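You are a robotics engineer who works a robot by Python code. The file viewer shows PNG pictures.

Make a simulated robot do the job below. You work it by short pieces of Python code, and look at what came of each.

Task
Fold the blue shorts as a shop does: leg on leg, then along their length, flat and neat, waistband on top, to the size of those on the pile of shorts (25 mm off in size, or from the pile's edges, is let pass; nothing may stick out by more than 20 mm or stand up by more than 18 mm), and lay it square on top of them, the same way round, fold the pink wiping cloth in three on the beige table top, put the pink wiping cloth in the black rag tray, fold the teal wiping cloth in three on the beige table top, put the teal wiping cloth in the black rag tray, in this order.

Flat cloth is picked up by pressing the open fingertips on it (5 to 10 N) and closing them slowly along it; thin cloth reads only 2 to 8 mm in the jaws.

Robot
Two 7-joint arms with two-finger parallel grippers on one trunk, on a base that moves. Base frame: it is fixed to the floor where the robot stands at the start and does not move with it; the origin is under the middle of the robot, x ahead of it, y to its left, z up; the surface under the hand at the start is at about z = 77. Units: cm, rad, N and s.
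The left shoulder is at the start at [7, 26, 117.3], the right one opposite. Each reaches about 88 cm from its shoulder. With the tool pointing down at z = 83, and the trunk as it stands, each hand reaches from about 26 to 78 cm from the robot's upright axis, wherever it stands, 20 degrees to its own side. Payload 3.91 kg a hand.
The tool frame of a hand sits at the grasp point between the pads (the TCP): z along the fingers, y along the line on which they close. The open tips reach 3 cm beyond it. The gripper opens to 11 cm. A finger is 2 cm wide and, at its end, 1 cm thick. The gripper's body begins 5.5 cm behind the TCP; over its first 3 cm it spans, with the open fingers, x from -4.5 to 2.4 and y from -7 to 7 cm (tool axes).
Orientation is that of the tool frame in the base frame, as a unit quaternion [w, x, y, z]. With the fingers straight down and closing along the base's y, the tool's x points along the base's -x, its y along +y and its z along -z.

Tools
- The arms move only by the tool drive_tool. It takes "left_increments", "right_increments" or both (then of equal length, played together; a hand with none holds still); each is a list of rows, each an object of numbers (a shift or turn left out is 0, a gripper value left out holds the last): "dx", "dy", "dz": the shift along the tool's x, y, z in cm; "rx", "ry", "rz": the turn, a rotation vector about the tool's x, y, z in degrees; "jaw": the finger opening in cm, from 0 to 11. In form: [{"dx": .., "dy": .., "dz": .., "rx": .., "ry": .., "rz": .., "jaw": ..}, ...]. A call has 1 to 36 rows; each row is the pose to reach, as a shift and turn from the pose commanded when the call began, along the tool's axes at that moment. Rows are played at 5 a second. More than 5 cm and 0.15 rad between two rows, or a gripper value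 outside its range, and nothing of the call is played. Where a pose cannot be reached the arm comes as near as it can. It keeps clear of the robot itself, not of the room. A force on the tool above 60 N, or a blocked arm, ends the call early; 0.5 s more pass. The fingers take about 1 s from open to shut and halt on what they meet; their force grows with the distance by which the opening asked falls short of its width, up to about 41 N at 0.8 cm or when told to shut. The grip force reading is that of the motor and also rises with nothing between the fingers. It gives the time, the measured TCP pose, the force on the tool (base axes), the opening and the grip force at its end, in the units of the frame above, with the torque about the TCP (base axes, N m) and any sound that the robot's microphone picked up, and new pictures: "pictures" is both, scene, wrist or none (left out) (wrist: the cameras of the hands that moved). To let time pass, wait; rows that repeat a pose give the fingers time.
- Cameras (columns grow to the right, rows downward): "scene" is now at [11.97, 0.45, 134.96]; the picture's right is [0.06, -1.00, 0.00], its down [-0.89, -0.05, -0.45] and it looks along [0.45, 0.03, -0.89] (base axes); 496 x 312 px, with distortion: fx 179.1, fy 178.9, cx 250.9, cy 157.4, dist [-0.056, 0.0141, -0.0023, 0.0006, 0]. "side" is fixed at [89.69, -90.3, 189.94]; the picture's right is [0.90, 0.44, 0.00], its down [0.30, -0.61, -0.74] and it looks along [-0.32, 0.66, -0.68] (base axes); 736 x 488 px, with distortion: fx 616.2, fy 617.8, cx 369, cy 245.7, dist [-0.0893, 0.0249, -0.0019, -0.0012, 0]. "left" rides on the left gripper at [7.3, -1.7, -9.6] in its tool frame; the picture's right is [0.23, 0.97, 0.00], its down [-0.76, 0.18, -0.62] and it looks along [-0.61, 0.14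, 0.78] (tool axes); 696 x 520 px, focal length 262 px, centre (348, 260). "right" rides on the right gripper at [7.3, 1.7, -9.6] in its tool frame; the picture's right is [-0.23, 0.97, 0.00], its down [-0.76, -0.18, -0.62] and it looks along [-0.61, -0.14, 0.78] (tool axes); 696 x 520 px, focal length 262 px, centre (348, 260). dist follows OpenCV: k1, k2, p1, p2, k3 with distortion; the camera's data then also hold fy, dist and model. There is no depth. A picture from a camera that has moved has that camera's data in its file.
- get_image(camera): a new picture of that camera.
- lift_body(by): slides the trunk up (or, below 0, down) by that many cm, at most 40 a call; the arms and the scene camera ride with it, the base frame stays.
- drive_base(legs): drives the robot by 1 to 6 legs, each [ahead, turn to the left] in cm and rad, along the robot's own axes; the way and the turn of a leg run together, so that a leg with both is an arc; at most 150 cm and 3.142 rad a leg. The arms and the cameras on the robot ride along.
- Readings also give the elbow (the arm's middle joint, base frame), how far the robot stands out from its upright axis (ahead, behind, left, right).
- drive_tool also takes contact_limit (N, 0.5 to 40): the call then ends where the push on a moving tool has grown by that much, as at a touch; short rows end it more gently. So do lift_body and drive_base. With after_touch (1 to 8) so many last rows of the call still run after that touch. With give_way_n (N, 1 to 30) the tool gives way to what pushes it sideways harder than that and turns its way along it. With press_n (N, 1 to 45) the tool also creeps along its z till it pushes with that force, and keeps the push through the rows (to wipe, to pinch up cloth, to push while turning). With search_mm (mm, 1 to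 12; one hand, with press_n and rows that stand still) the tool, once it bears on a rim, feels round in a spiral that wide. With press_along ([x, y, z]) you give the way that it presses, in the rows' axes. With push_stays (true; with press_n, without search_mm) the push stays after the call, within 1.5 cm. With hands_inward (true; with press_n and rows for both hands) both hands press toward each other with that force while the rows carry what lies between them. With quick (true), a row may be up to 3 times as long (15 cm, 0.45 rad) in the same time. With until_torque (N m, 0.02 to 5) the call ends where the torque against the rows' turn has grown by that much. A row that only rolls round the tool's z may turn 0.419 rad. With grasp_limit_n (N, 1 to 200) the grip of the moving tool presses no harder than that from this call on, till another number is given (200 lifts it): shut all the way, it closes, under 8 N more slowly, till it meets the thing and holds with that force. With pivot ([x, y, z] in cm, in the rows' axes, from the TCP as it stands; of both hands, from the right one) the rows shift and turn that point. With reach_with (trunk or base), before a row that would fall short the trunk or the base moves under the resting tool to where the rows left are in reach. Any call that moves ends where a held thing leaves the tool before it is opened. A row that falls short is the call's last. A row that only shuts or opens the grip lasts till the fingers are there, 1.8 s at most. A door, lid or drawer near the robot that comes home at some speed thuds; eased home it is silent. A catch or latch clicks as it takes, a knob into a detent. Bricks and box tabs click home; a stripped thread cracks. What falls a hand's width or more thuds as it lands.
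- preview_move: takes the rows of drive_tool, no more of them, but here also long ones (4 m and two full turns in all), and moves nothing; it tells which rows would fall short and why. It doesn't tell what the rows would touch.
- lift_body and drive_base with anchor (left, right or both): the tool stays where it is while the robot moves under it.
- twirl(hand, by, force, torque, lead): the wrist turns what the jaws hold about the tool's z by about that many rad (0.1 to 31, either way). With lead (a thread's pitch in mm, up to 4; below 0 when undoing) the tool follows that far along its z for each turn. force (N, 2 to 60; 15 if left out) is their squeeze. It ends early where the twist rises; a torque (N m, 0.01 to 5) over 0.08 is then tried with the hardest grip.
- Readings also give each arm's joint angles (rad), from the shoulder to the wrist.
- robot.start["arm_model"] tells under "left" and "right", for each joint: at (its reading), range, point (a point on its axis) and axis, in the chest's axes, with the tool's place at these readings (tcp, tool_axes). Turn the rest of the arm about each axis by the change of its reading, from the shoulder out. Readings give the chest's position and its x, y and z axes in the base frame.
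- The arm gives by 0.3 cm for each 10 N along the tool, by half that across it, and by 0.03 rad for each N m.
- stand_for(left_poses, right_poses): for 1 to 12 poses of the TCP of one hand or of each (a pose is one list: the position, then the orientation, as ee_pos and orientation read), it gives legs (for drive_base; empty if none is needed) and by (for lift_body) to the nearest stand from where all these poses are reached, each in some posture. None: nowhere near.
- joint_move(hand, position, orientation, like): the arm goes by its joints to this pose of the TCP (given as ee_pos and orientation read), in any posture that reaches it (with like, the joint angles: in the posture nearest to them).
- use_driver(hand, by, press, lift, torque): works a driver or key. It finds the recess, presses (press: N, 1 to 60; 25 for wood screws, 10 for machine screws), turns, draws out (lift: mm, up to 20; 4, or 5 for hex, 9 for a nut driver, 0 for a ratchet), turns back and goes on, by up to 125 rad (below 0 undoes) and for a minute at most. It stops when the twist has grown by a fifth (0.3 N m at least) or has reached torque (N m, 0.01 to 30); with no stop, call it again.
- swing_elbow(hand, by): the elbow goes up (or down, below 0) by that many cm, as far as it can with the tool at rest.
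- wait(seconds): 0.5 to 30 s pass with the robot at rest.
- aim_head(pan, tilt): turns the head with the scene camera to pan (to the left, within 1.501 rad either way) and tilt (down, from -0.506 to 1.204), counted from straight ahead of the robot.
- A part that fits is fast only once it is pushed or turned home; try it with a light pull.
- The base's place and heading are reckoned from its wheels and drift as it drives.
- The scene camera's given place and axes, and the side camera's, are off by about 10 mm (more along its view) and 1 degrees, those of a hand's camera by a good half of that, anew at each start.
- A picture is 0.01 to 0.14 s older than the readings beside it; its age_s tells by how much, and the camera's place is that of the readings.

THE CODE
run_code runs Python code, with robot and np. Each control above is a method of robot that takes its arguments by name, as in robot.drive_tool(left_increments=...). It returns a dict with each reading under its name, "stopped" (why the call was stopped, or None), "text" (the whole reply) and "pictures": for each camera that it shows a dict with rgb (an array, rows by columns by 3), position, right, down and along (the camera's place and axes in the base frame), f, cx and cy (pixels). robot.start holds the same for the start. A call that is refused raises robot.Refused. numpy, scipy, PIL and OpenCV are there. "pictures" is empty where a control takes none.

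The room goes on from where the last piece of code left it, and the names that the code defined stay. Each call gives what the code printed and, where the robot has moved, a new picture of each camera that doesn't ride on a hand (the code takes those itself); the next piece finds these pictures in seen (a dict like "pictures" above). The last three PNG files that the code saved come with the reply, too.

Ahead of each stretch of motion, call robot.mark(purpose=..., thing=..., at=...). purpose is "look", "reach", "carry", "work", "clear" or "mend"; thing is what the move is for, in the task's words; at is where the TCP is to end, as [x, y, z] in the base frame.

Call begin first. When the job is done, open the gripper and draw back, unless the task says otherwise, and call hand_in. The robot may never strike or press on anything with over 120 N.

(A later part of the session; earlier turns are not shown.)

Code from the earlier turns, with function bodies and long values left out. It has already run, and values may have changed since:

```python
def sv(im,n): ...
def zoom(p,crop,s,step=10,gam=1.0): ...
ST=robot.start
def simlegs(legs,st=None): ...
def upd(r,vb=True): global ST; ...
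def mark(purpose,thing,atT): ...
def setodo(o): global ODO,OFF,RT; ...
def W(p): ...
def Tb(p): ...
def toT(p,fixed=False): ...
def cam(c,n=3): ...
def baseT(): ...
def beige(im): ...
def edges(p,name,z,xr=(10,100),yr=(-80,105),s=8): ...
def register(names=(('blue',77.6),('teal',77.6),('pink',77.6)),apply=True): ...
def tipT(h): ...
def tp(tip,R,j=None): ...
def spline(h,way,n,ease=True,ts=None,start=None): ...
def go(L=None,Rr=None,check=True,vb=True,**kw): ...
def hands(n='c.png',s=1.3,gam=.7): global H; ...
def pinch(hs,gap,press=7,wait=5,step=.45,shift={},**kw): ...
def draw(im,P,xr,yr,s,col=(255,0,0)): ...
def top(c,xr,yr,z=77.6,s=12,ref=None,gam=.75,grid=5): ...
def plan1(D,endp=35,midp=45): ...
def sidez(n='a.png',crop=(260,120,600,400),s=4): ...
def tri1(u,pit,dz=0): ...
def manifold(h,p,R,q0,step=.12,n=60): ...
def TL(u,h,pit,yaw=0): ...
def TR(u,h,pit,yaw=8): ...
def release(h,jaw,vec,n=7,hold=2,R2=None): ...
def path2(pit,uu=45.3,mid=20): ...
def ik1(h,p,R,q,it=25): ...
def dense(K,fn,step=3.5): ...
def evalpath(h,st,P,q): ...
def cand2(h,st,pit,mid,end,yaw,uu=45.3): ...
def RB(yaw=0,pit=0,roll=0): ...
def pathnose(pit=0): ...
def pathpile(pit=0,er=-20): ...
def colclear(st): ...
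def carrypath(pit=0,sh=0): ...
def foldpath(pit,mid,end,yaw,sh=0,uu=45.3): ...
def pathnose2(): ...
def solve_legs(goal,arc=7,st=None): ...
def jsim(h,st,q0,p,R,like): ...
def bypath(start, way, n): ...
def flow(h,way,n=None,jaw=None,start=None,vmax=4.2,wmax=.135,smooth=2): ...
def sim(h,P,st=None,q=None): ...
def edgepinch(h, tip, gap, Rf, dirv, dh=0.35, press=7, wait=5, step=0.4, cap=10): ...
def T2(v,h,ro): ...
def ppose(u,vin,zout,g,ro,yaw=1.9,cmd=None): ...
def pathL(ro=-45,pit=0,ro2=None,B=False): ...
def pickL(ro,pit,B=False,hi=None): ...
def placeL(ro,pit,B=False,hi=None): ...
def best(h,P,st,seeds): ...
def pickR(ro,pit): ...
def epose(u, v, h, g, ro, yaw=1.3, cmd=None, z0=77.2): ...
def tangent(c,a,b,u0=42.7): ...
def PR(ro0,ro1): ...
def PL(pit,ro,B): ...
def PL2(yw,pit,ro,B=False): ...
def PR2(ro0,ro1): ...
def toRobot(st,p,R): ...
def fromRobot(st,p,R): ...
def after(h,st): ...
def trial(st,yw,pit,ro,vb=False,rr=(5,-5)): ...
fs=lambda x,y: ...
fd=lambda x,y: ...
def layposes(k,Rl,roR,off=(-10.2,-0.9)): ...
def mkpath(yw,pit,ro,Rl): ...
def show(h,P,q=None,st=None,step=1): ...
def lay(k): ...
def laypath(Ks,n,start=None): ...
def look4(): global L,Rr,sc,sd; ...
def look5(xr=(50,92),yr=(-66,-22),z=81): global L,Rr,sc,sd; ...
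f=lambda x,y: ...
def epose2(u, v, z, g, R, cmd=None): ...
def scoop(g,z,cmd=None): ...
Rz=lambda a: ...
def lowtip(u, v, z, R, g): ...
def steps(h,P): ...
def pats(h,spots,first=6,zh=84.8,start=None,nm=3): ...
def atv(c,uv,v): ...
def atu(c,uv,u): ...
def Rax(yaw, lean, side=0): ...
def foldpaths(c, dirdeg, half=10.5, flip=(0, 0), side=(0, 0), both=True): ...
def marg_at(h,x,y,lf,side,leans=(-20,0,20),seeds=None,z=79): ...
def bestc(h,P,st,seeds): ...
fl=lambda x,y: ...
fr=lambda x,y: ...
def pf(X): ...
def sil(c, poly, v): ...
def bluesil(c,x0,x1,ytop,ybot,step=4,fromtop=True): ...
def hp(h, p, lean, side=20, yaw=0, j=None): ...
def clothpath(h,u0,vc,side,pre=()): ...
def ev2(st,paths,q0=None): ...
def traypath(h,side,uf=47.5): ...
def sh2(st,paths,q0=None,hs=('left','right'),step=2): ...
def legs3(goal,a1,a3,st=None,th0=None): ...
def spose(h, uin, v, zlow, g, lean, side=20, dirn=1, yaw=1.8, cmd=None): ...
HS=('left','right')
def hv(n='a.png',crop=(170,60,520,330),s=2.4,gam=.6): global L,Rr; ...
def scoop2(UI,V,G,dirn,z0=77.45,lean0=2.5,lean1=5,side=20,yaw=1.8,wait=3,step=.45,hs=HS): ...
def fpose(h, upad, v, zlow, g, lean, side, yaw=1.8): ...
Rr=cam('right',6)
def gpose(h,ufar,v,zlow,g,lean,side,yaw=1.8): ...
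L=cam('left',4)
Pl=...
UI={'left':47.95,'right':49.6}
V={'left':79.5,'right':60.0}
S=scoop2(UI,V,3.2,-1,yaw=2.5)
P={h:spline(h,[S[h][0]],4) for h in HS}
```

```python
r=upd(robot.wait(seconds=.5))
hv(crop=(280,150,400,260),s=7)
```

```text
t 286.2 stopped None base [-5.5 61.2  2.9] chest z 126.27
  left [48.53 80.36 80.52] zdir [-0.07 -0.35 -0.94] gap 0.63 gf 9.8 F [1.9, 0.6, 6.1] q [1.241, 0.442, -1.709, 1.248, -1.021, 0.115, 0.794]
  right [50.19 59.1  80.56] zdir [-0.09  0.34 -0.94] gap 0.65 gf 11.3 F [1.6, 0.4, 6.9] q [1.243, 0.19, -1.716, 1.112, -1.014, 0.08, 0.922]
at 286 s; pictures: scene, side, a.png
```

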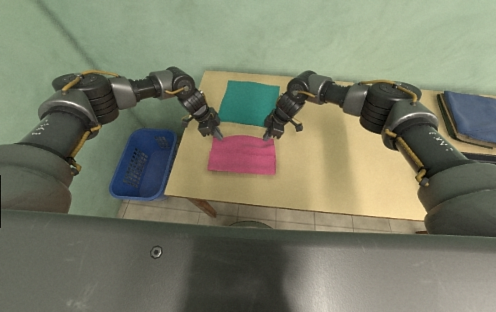

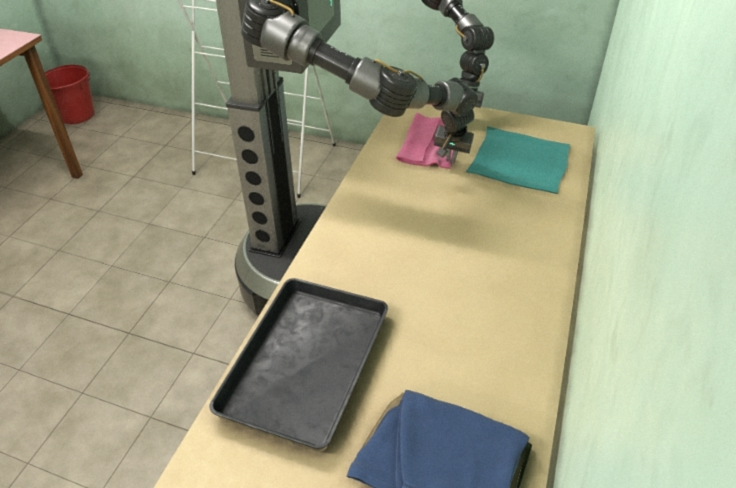

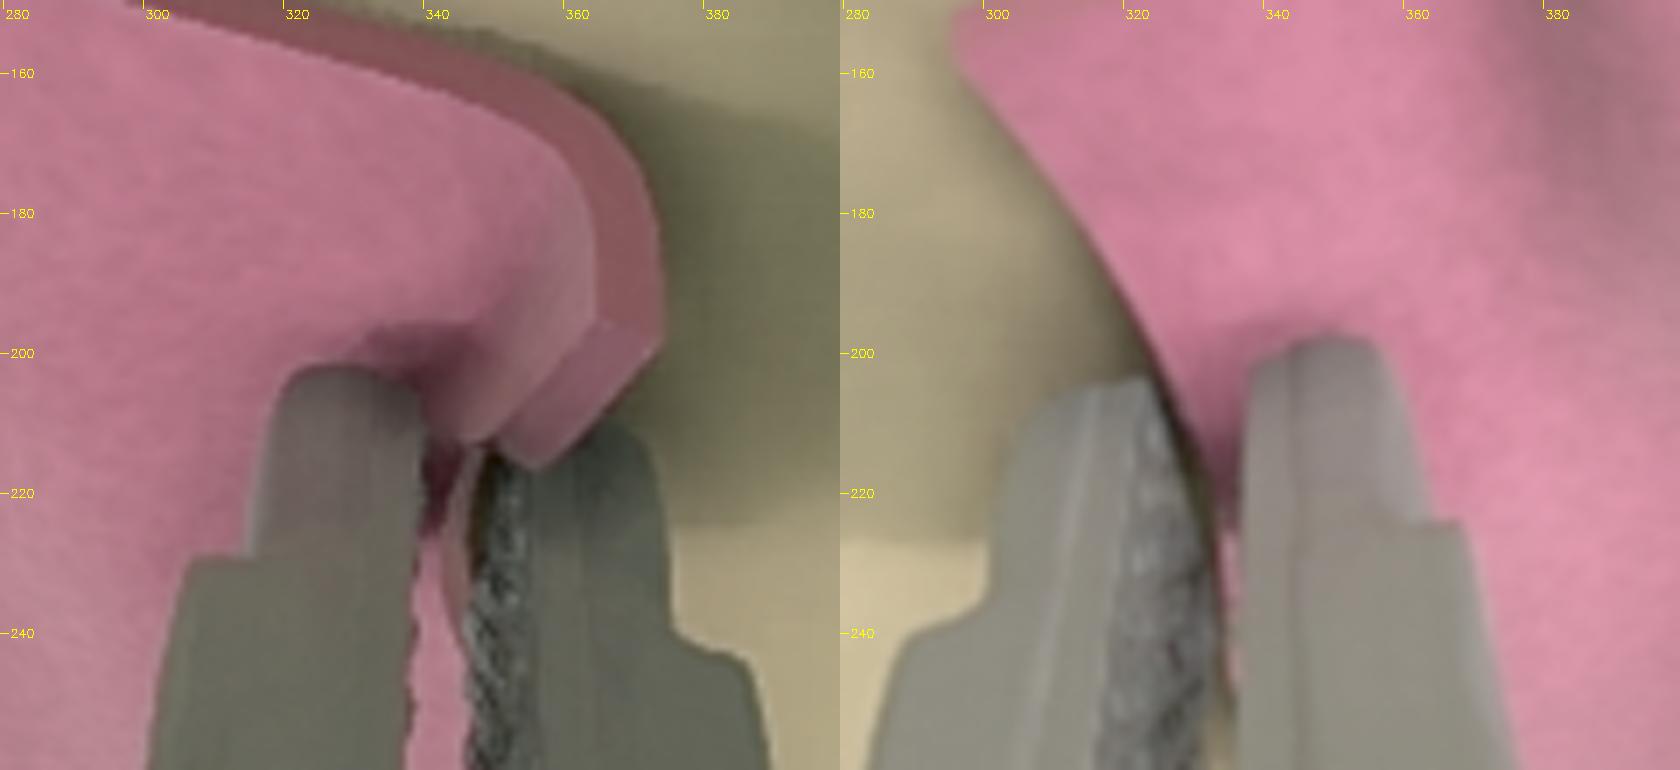

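```python
mark('work','pink wiping cloth',(48,70,83))
P={}
for h in HS:
    t=tipT(h)
    P[h]=[hp(h,t+[0,0,.1],-5,20,2.5,0),hp(h,t+[0,0,.3],-5,20,2.5,0),hp(h,t+[-.1,0,.7],-4.5,20,2.5,0),hp(h,t+[-.4,0,1.3],-4,20,2.5,0),hp(h,t+[-.9,-.03,2],-3,20,2.5,0)]
go(P['left'],P['right'])
hv()
```

```text
t 287.8 stopped None base [-5.5 61.2  2.9] chest z 126.27
  left [47.48 80.35 82.23] zdir [-0.04 -0.34 -0.94] gap 0.25 gf 41.1 F [0.1, 0.0, 0.0] q [1.255, 0.49, -1.682, 1.381, -1.037, 0.045, 0.857]
  right [49.22 59.03 82.33] zdir [-0.07  0.34 -0.94] gap 0.25 gf 40.4 F [-0.1, 0.3, 0.6] q [1.258, 0.237, -1.686, 1.246, -1.031, 0.017, 0.977]
at 288 s; pictures: scene, side, a.png
```

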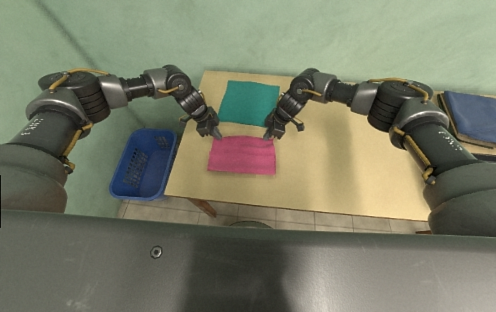

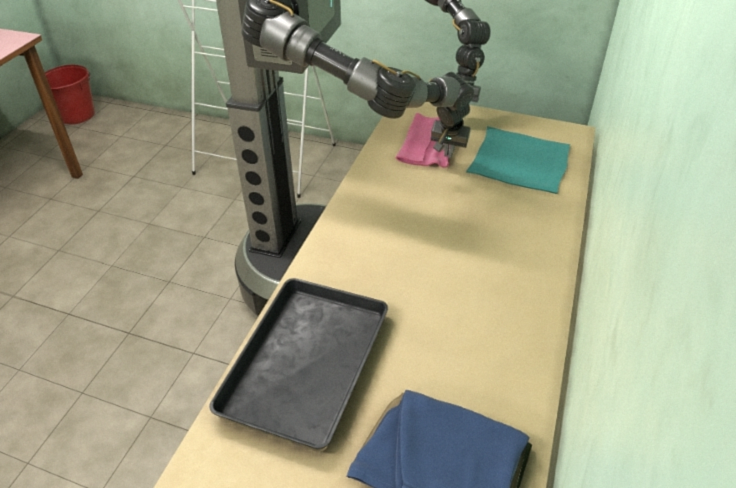

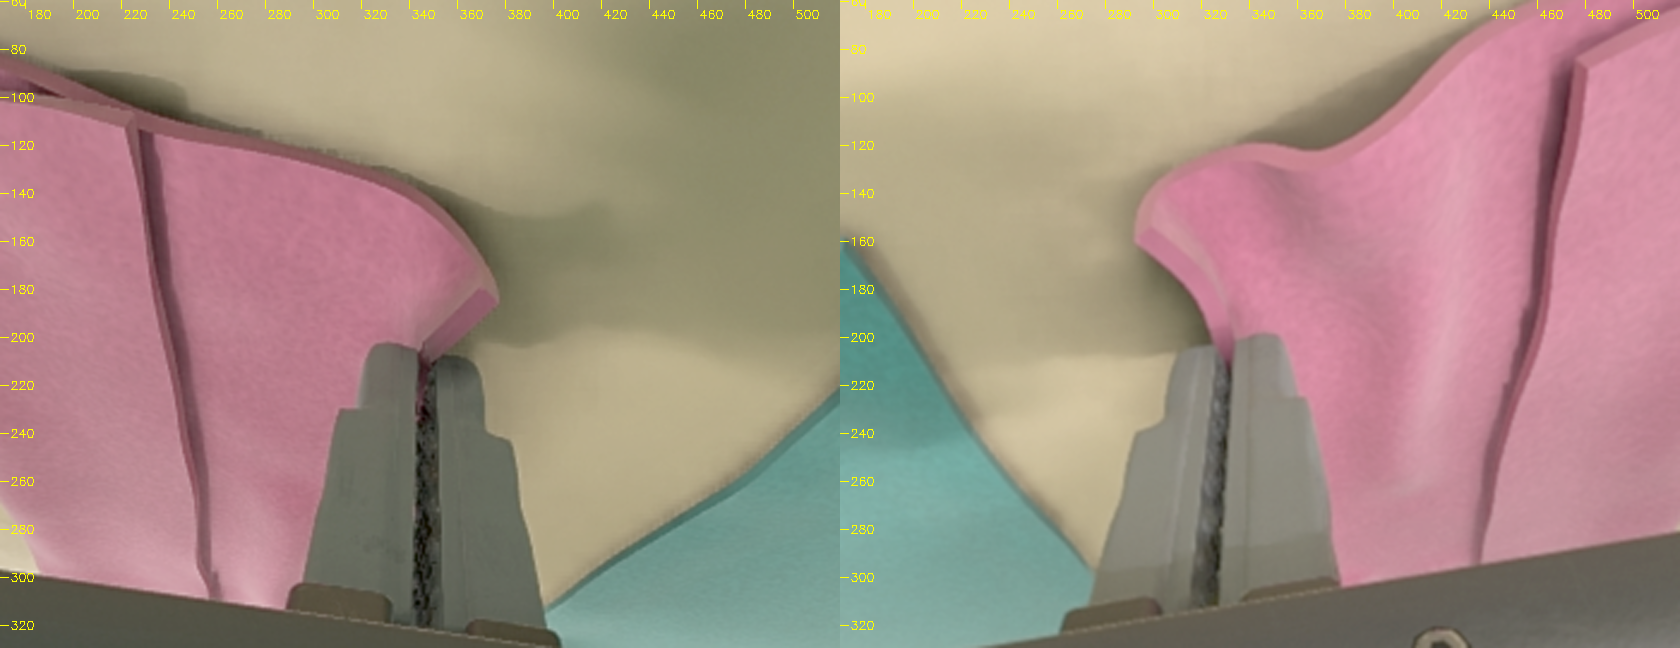

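```python
mark('work','pink wiping cloth',(33.5,69,82.5))
P={}
for h,um,ue,ve in(('left',41.3,34.6,78.6),('right',42.3,35.0,59.7)):
    v=tipT(h)[1]
    P[h]=spline(h,[hp(h,(um+3,v-.1,82.4),2,20,2.5,0),hp(h,(um-.5,(v+ve)/2,84.0),10,20,2.5,0),hp(h,(ue+2.6,ve+.1,82.6),19,20,2.5,0),hp(h,(ue,ve,80.2),25,20,2.5,0)],14)
    print(steps(h,P[h]));sim(h,P[h])
go(P['left'],P['right'])
hv()
sv(np.hstack([top(L,(26,52),(62,88),78.0,24,grid=2),top(Rr,(26,52),(50,76),78,24,grid=2)]),'b.png')
sv(np.hstack([top('scene',(25,60),(48,92),78.2,18),top('side',(25,60),(48,92),78.2,18)]),'c.png')
```

```text
(np.float64(1.55), 0.056)
left rows 14 margin 0.32 jump 0.11 end [ 0.96  0.8  -1.69  2.19 -0.62 -0.87  0.73]
(np.float64(1.64), 0.057)
right rows 14 margin 0.42 jump 0.11 end [ 1.08  0.38 -1.8   2.09 -0.9  -1.02  1.25]
t 291.1 stopped None base [-5.5 61.2  2.9] chest z 126.28
  left [33.31 79.67 82.69] zdir [ 0.41 -0.33 -0.85] gap 0.25 gf 40.7 F [0.4, 0.0, 0.2] q [0.956, 0.803, -1.691, 2.187, -0.597, -0.871, 0.709]
  right [33.79 58.64 82.68] zdir [ 0.39  0.36 -0.85] gap 0.25 gf 40.8 F [0.0, 0.9, 0.7] q [1.08, 0.38, -1.803, 2.091, -0.899, -1.023, 1.251]
at 291 s; pictures: scene, side, a.png, b.png, c.png
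```

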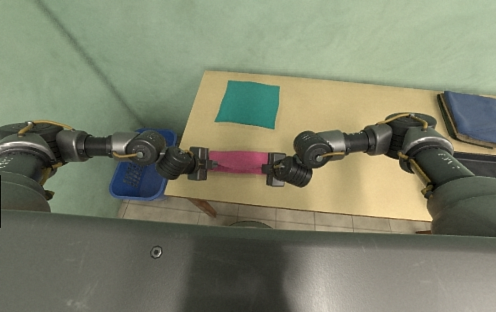

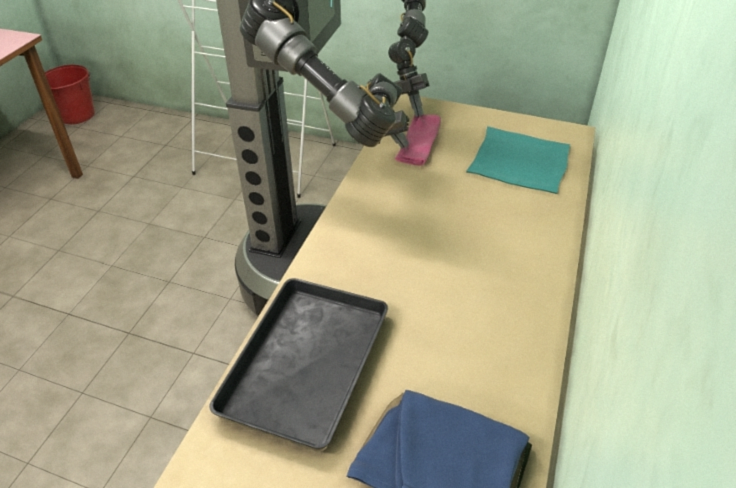

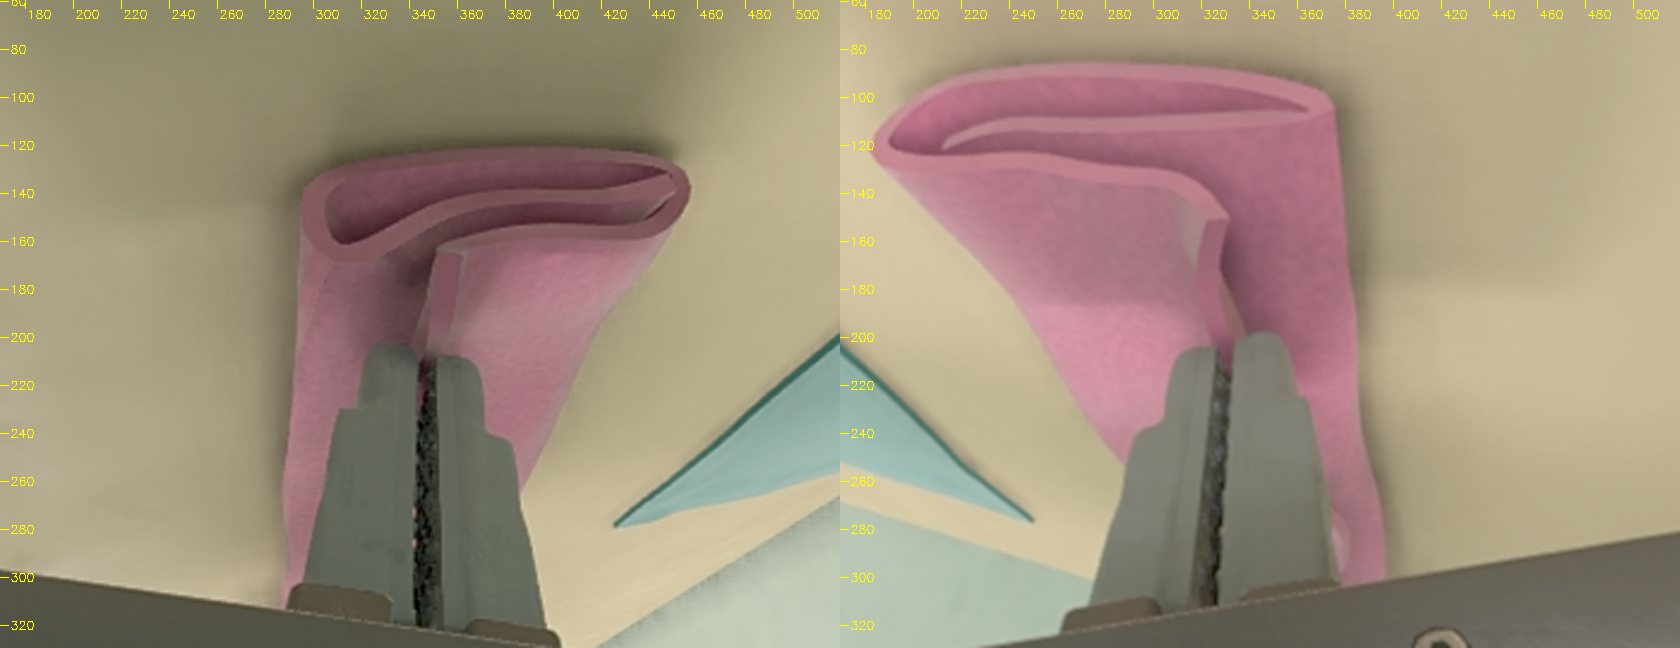

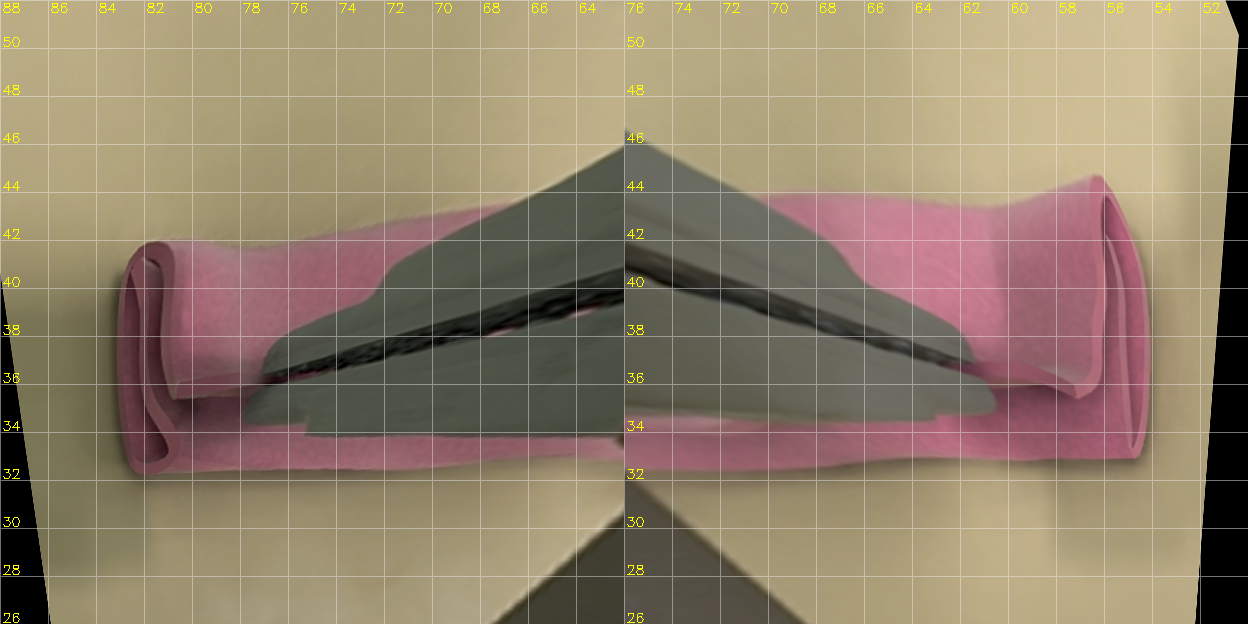

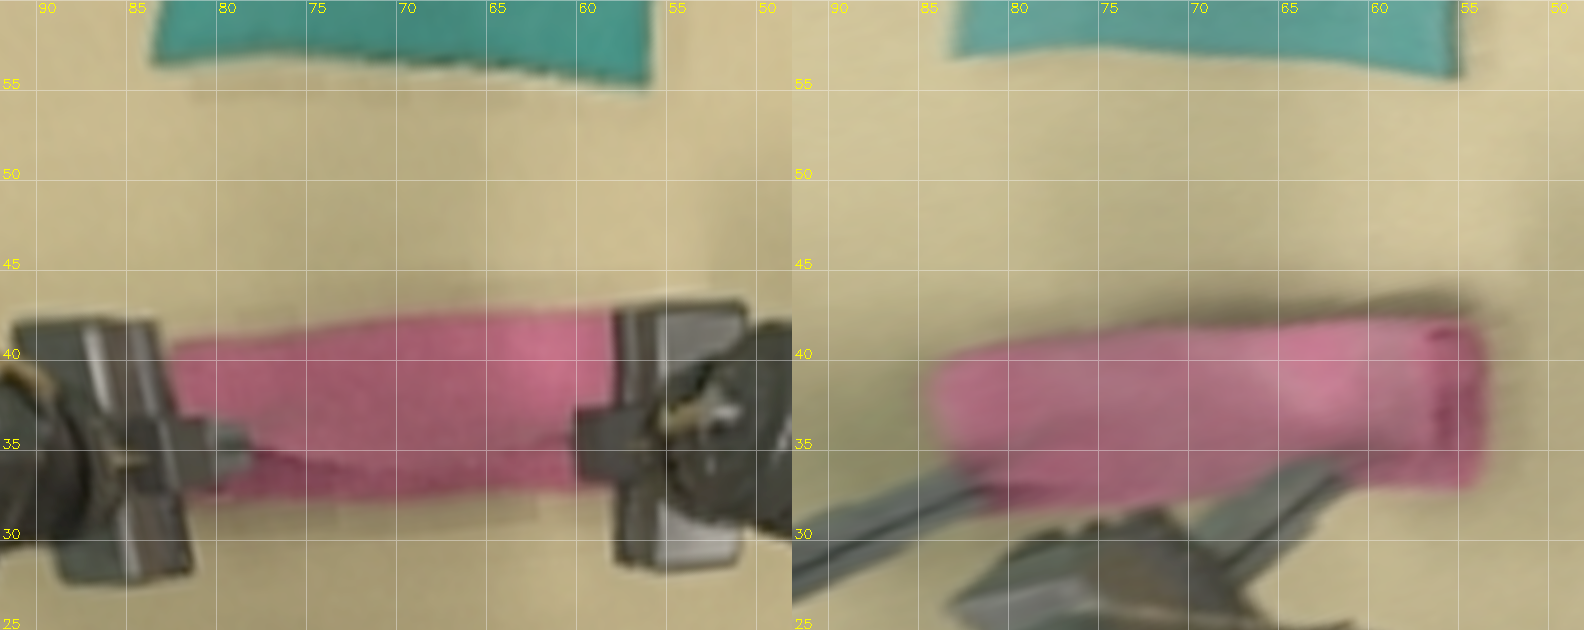

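```python
P={}
for h,ue,ve,z in(('left',34.2,78.6,79.7),('right',33.9,59.5,79.4)):
    t=np.array([ue,ve,z])
    P[h]=spline(h,[hp(h,t,25,20,2.5,0)],3)+[hp(h,t+[-.1,0,.1],24,20,2.5,1.6),hp(h,t+[-.4,0,.45],22,20,2.5,2.6)]
    P[h]+=spline(h,[hp(h,t+[-1.2,0,2.2],17,20,2.5,3.4),hp(h,t+[0.5,0,4.2],8,20,2.5,4.0)],6,start=P[h][-1])
    print(steps(h,P[h]))
go(P['left'],P['right'])
hv()
sv(np.hstack([top(L,(26,52),(62,88),78.0,24,grid=2),top(Rr,(26,52),(50,76),78,24,grid=2)]),'b.png')
sv(np.hstack([top('scene',(25,60),(48,92),78.2,18),top('side',(25,60),(48,92),78.2,18)]),'c.png')
```

```text
(np.float64(0.95), 0.051)
(np.float64(0.95), 0.051)
t 293.7 stopped None base [-5.5 61.2  2.9] chest z 126.28
  left [34.24 79.52 86.75] zdir [ 0.14 -0.34 -0.93] gap 3.86 gf 0.0 F [0.1, -0.3, 0.2] q [1.216, 0.723, -1.681, 2.142, -1.007, -0.447, 1.199]
  right [34.17 58.5  86.51] zdir [ 0.11  0.35 -0.93] gap 3.86 gf 0.1 F [-0.1, 0.6, 0.9] q [1.225, 0.375, -1.702, 2.063, -1.108, -0.552, 1.494]
at 294 s; pictures: scene, side, a.png, b.png, c.png
```

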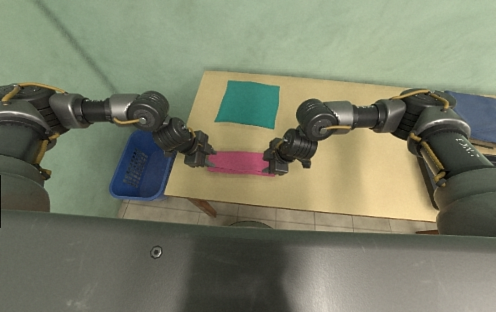

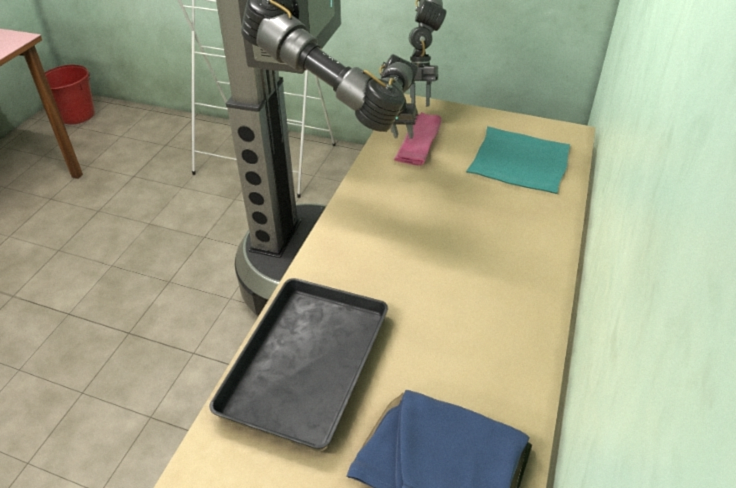

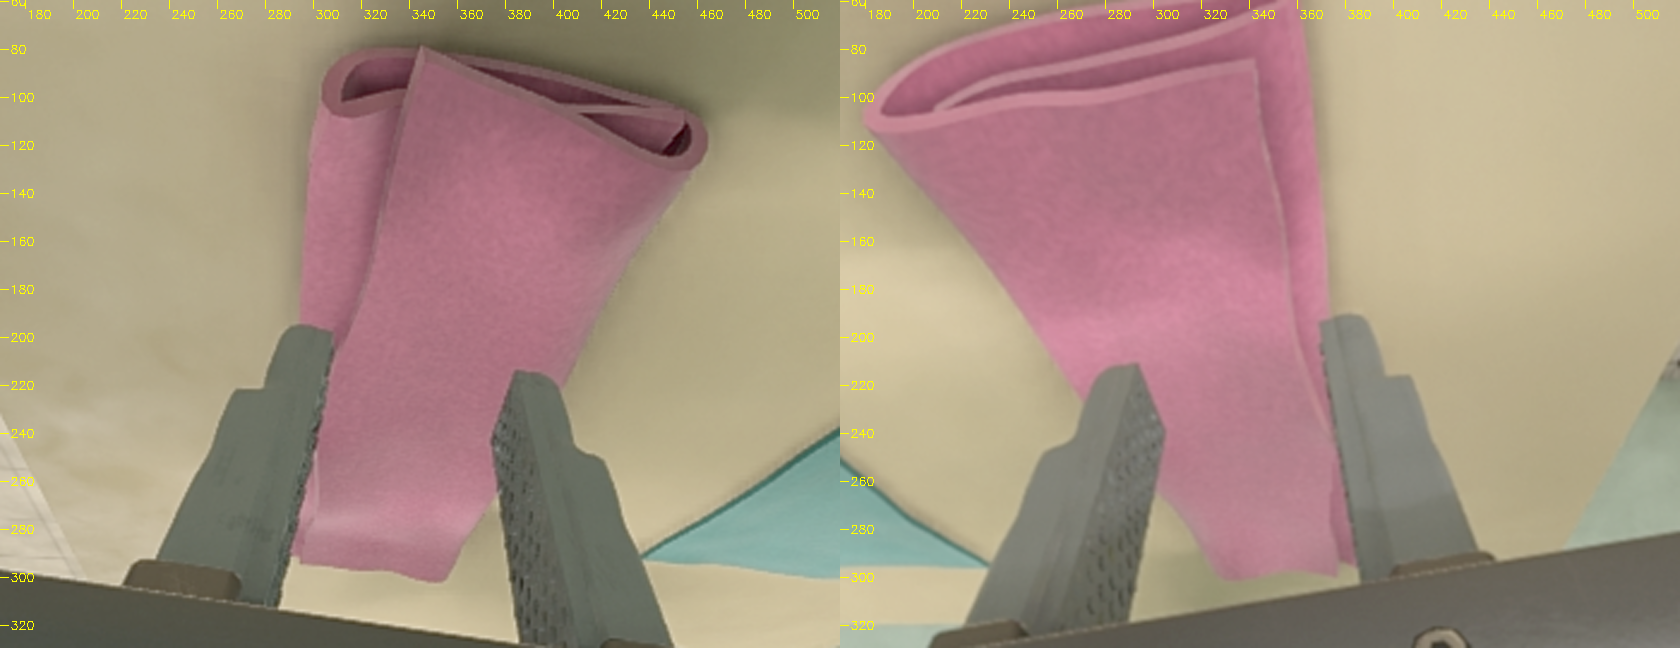

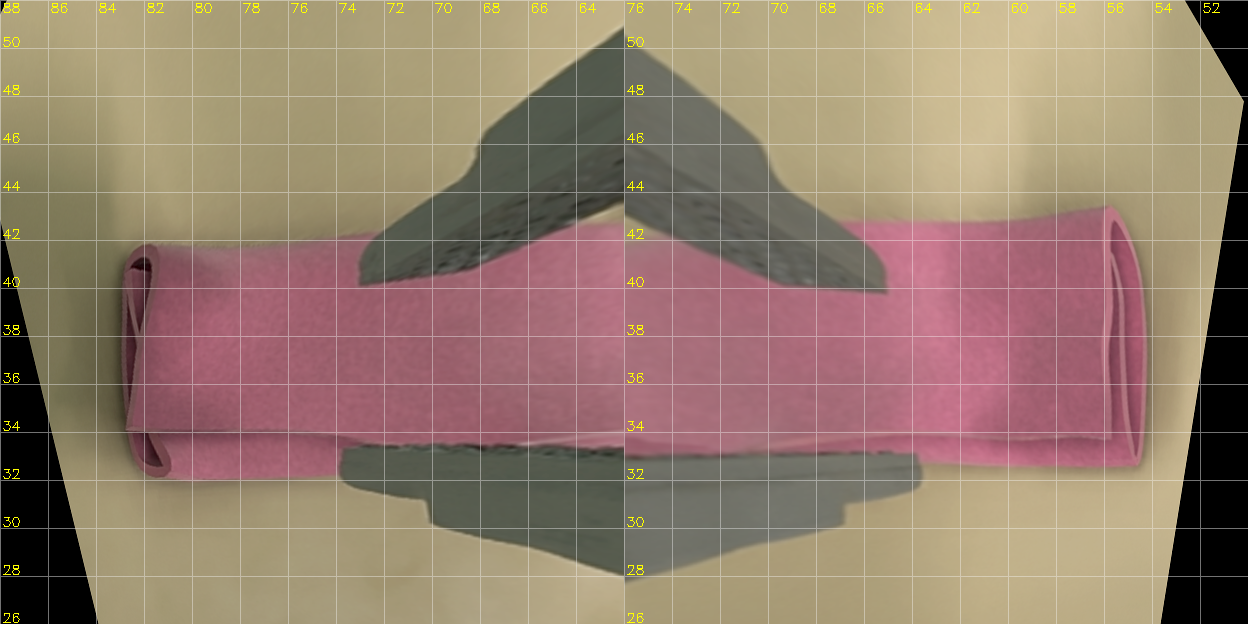

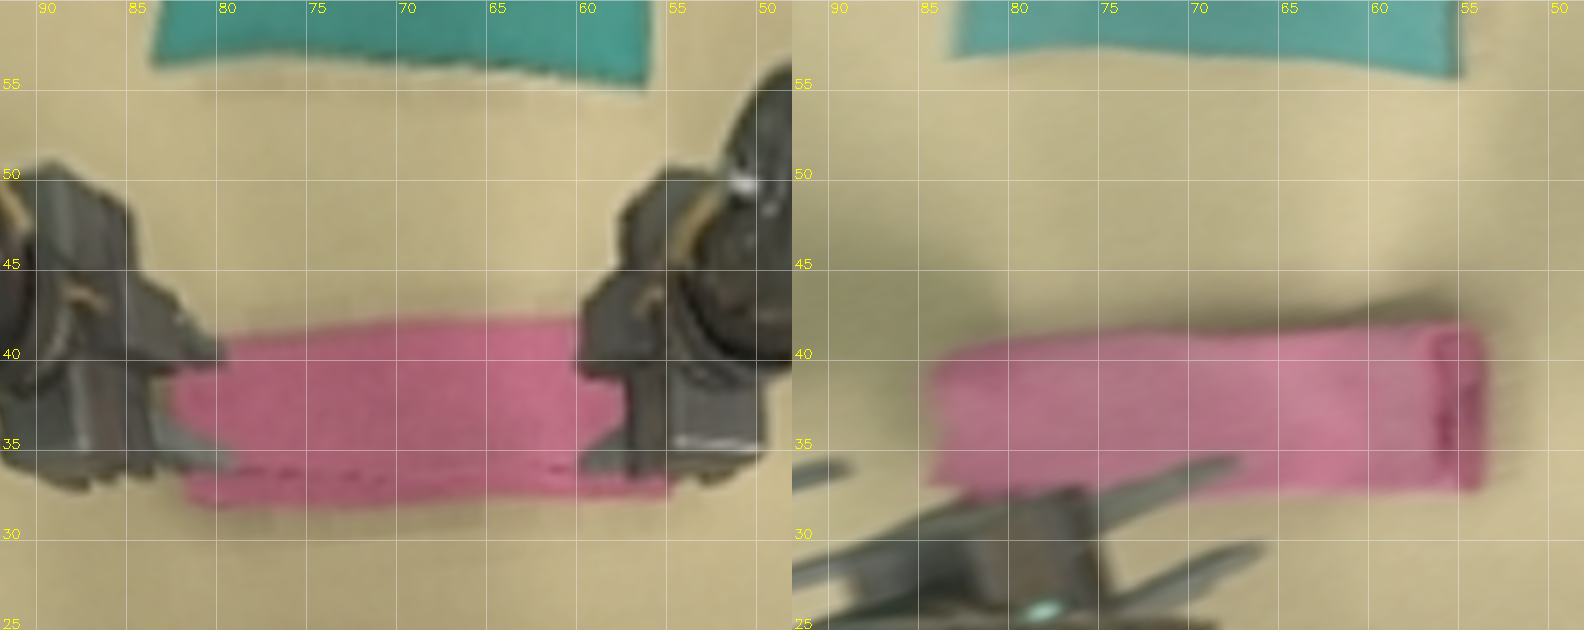

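```python
for px in[(303,95),(312,108),(330,79),(345,79),(400,90),(440,103),(464,118),(450,130),(400,104)]:
    print(px,atv(L,px,82.4),atv(L,px,83))
for px in[(180,107),(190,114),(220,75),(270,102),(342,85),(342,89)]:
    print(px,atv(Rr,px,55.0),atv(Rr,px,55.5))
```

```text
(303, 95) [32.  82.4 79.7] [32.  83.  80.8]
(312, 108) [32.5 82.4 80.6] [32.4 83.  81.7]
(330, 79) [33.4 82.4 77.6] [33.2 83.  78.9]
(345, 79) [34.2 82.4 77.2] [34.  83.  78.5]
(400, 90) [37.6 82.4 76.8] [37.1 83.  78.2]
(440, 103) [40.2 82.4 77.2] [39.4 83.  78.5]
(464, 118) [41.5 82.4 78.2] [40.7 83.  79.5]
(450, 130) [40.1 82.4 79.8] [39.4 83.  80.9]
(400, 104) [37.3 82.4 78.4] [36.8 83.  79.6]
(180, 107) [42.3 55.  79.2] [43.2 55.5 78.1]
(190, 114) [41.4 55.  80. ] [42.1 55.5 79. ]
(220, 75) [40.8 55.  76.3] [41.6 55.5 75. ]
(270, 102) [37.  55.  80.1] [37.4 55.5 79.1]
(342, 85) [33.5 55.  79.6] [33.6 55.5 78.6]
(342, 89) [33.5 55.  80. ] [33.6 55.5 78.9]
at 294 s; pictures: none, as the robot has not moved
```

```python
mark('reach','pink wiping cloth',(37.7,68.6,81))
C={'left':(37.5,77.2),'right':(37.9,60.1)}
def rp(h,u,v,z,g,side=12,yaw=2.5,lean=0,cmd=None):
    R=hp(h,(0,0,0),lean,side,yaw)[1];p=lowtip(u,v,z,R,g);return (p[0],p[1],g if cmd is None else cmd)
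P={h:spline(h,[rp(h,*C[h],80.6,5.2),rp(h,*C[h],78.3,5.2)],8) for h in HS}
for h in HS:sim(h,P[h])
go(P['left'],P['right'])
S={h:[rp(h,*C[h],78.0,max(j,.8),cmd=j) for j in[5.2,5.2,4.5,3.8,3.1,2.4,1.7,1.0,0,0]] for h in HS}
go(S['left'],S['right'],check=False,press_n=7)
print(tipT('left'),tipT('right'))
hv()
```

```text
left rows 8 margin 0.32 jump 0.07 end [ 1.21  0.51 -1.74  1.82 -1.1  -0.31  1.2 ]
right rows 8 margin 0.28 jump 0.08 end [ 1.21  0.25 -1.74  1.7  -1.14 -0.34  1.37]
t 295.7 stopped None base [-5.5 61.2  2.9] chest z 126.29
  left [37.51 77.9  81.43] zdir [ 0.01 -0.21 -0.98] gap 5.17 gf 0.0 F [0.1, 0.5, 1.0] q [1.223, 0.515, -1.751, 1.817, -1.084, -0.311, 1.197]
  right [37.87 59.46 81.42] zdir [-0.01  0.21 -0.98] gap 5.17 gf 0.2 F [-0.2, 0.3, 1.8] q [1.21, 0.25, -1.731, 1.698, -1.143, -0.344, 1.367]
t 298.9 stopped None base [-5.5 61.2  2.9] chest z 126.28
  left [37.51 77.64 81.11] zdir [ 0.01 -0.21 -0.98] gap 0.89 gf 28.5 F [-0.1, -1.5, 7.2] q [1.216, 0.504, -1.752, 1.805, -1.084, -0.314, 1.19]
  right [37.93 59.58 81.28] zdir [-0.    0.21 -0.98] gap 1.27 gf 38.8 F [1.2, 0.3, 7.6] q [1.206, 0.244, -1.731, 1.693, -1.143, -0.356, 1.367]
[37.54 77.02 78.17] [37.93 60.19 78.34]
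at 299 s; pictures: scene, side, a.png
```

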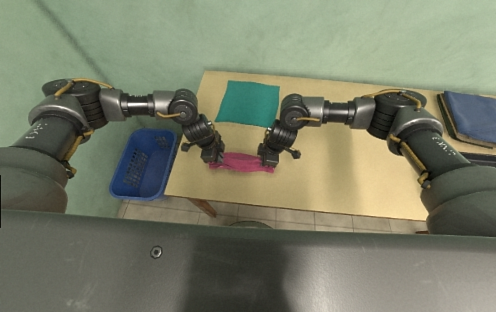

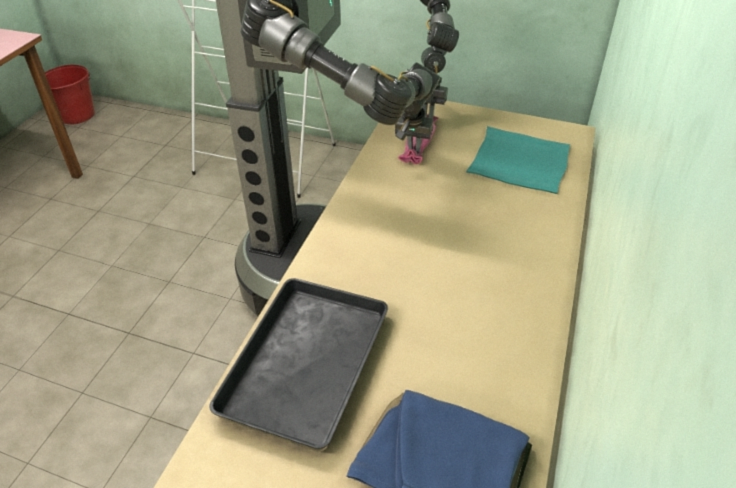

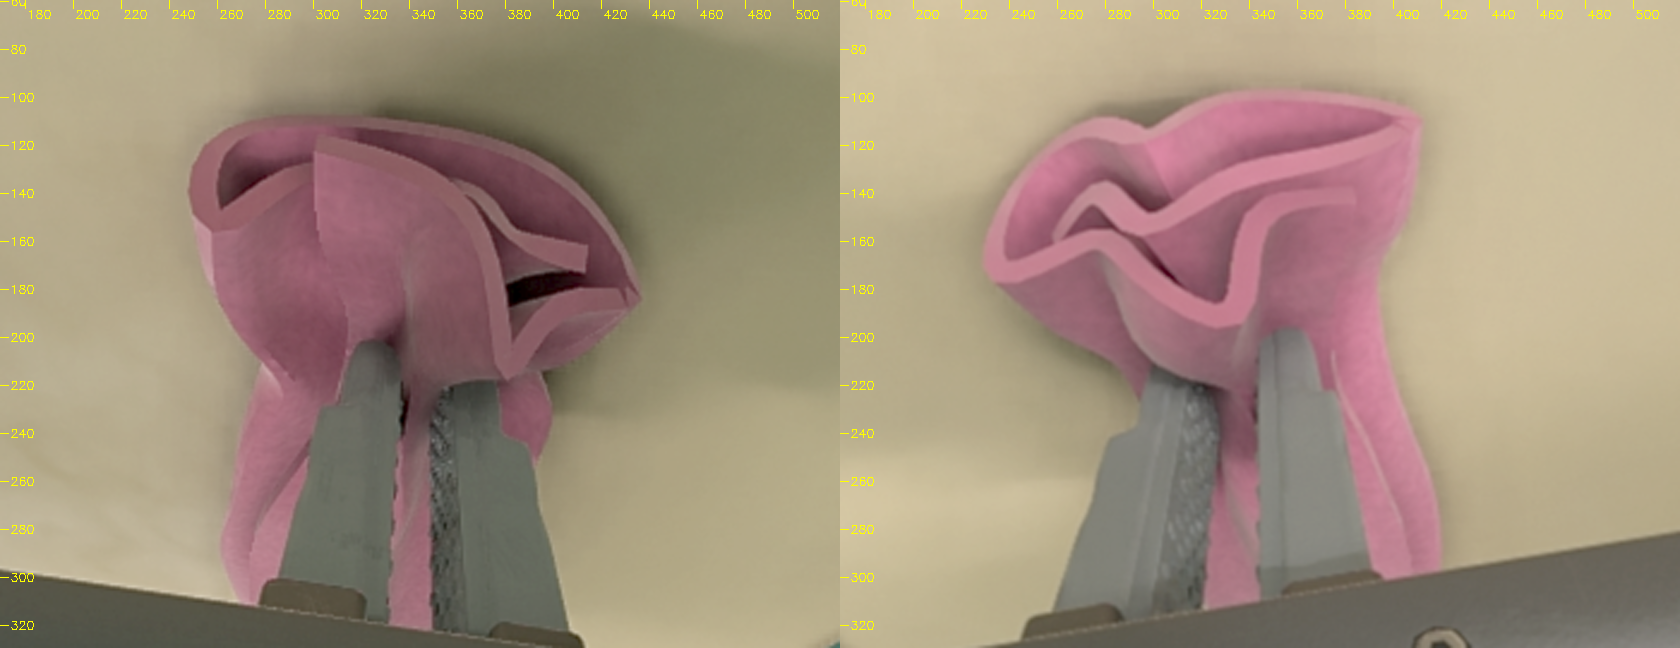

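```python
mark('carry','pink wiping cloth',(37.7,68.6,86))
P={}
for h in HS:
    t=tipT(h)
    P[h]=spline(h,[hp(h,t+[0,0,4.5],0,13,2.5,0)],6)
go(P['left'],P['right'])
hv()
sv(zoom(cam('side'),(370,90,500,190),8,20,.7),'c.png')
qs={h:np.array(ST[h+'_joint angles']) for h in HS}
def tpath(h,uc,side=16):
    sg=1 if h=='left' else -1
    K=[(uc,88),(uc,78.5),(uc,86)]
    return dense(K,lambda k:hp(h,(k[0],-26.4+sg*8.45,k[1]),0,side,0),step=4)
for uc in(43.3,32.5):
  res=[]
  for u in(-6,-2,2):
    for v in(-10,-16,-22,-26):
      for a in(-20,-10,0):
        m,o,_=ev2((u,v,a,9),lambda h:tpath(h,uc));res.append((m,u,v,a,o))
  res.sort(reverse=True);print(uc)
  for r_ in res[:12]:print(r_)
```

```text
t 300.7 stopped None base [-5.5 61.2  2.9] chest z 126.28
  left [37.49 77.82 85.27] zdir [ 0.01 -0.23 -0.97] gap 0.87 gf 29.2 F [0.2, -1.9, 0.0] q [1.279, 0.539, -1.707, 1.902, -1.148, -0.269, 1.276]
  right [37.92 59.49 85.39] zdir [-0.01  0.22 -0.97] gap 1.16 gf 40.9 F [-0.6, 2.4, 0.3] q [1.265, 0.269, -1.681, 1.787, -1.21, -0.305, 1.445]
43.3
(0.26, -6, -10, 0, [0.27, 0.26])
(0.26, -6, -10, -10, [0.26, 0.26])
(0.26, -6, -10, -20, [0.26, 0.26])
(0.26, -6, -16, 0, [0.26, 0.26])
(0.26, -6, -16, -10, [0.26, 0.26])
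(0.26, -6, -16, -20, [0.27, 0.26])
(0.26, -6, -22, 0, [0.27, 0.26])
(0.26, -6, -22, -10, [0.28, 0.26])
(0.26, -6, -22, -20, [0.3, 0.26])
(0.26, -6, -26, 0, [0.28, 0.26])
(0.25, -2, -16, -20, [0.25, 0.25])
(0.25, -2, -22, 0, [0.25, 0.25])
32.5
(0.22, -6, -22, 0, [0.22, 0.22])
(0.22, -6, -22, -10, [0.22, 0.22])
(0.21, -6, -26, 0, [0.23, 0.21])
(0.2, -6, -10, 0, [0.2, 0.25])
(0.2, -6, -16, 0, [0.2, 0.25])
(0.19, -6, -16, -10, [0.19, 0.24])
(0.19, -6, -16, -20, [0.19, 0.23])
(0.19, -6, -26, -10, [0.19, 0.2])
(0.18, -2, -26, 0, [0.2, 0.18])
(0.18, -6, -10, -10, [0.18, 0.26])
(0.17, -2, -22, 0, [0.19, 0.17])
(0.17, -6, -10, -20, [0.17, 0.24])
at 301 s; pictures: scene, side, a.png, c.png
```

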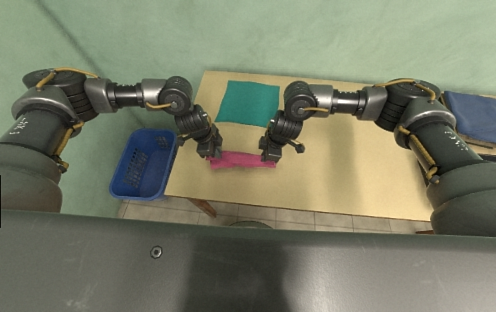

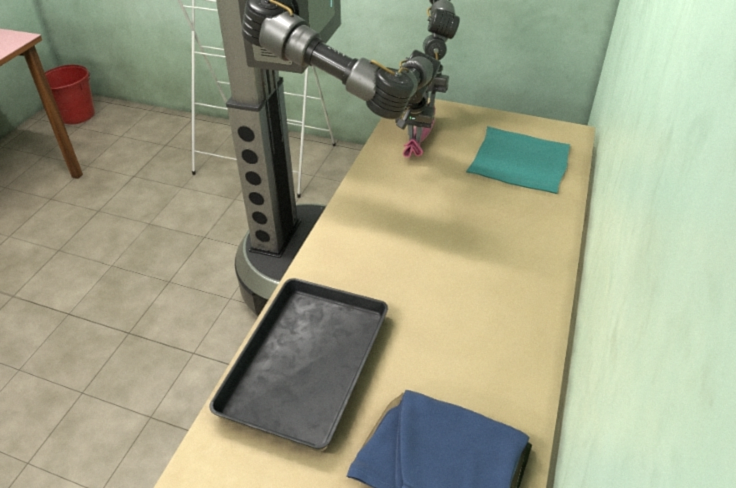

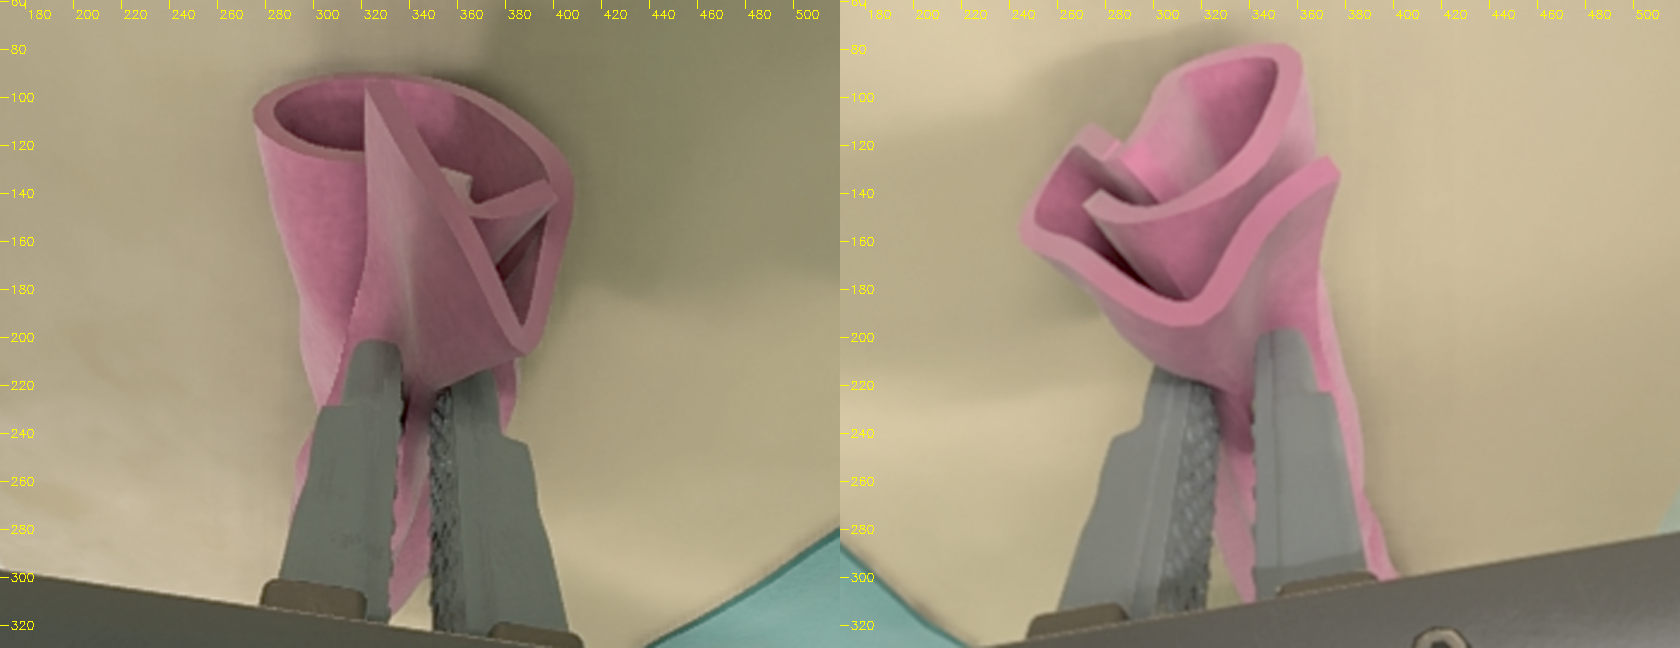

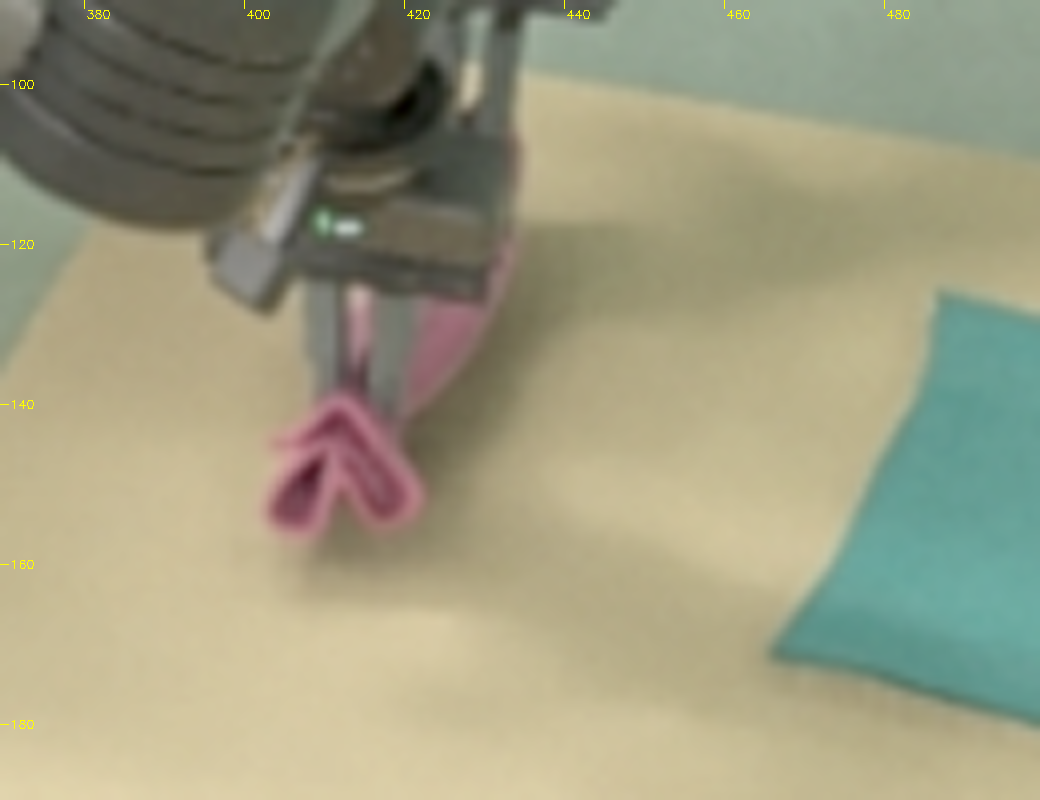

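```python
goal=(-4,-16,-6)
legs=legs3(goal,6,6);print(legs,simlegs(legs))
mark('carry','pink wiping cloth',(40,-15,91))
P={}
for h in HS:
    t=tipT(h)
    P[h]=spline(h,[hp(h,t+[0,0,5.5],0,14,2.5,0)],5)
go(P['left'],P['right'],vb=False)
r=upd(robot.drive_base(legs=legs));print(r['text'][:300])
sv(np.hstack([top('scene',(15,95),(-75,25),77.6,8),top('side',(15,95),(-75,25),77.6,8)]),'b.png')
```

```text
[[6.0, -1.7027], [69.5, 0.0], [6.0, 1.5468]] (array([ -4., -16.,  -6.]), np.float64(10.803880140853986))
t 314.1 stopped None base [ -2.5 -16.4  -6. ] chest z 126.24
  left [42.72 -6.75 90.76] zdir [-0.03 -0.24 -0.97] gap 0.82 gf 26.6 F [-0.4, -1.8, -0.1] q [1.375, 0.564, -1.653, 2.009, -1.225, -0.187, 1.382]
  right [ 40.45 -25.04  90.88] zdir [ 0.02  0.25 -0.97] gap 0.99 gf 33.3 F [0.0, 2.1, 0.3] q [1.4, 0.29, -1.684, 1.897, -1.211, -0.204, 1.566]
time: 314.1
left_ee_pos: [46.0, -2.88, 90.76]
left_orientation: [0.084, 0.707, 0.696, -0.087]
left_force: [-0.4, -1.8, -0.1]
left_wrist_torque: [-0.05, -0.06, -0.14]
left_finger_gap: 0.82
left_finger_force: 26.6
left_joint angles: [1.375, 0.564, -1.653, 2.009, -1.225, -0.187, 1.382]
left_elbow: [42.
at 314 s; pictures: scene, side, b.png
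```

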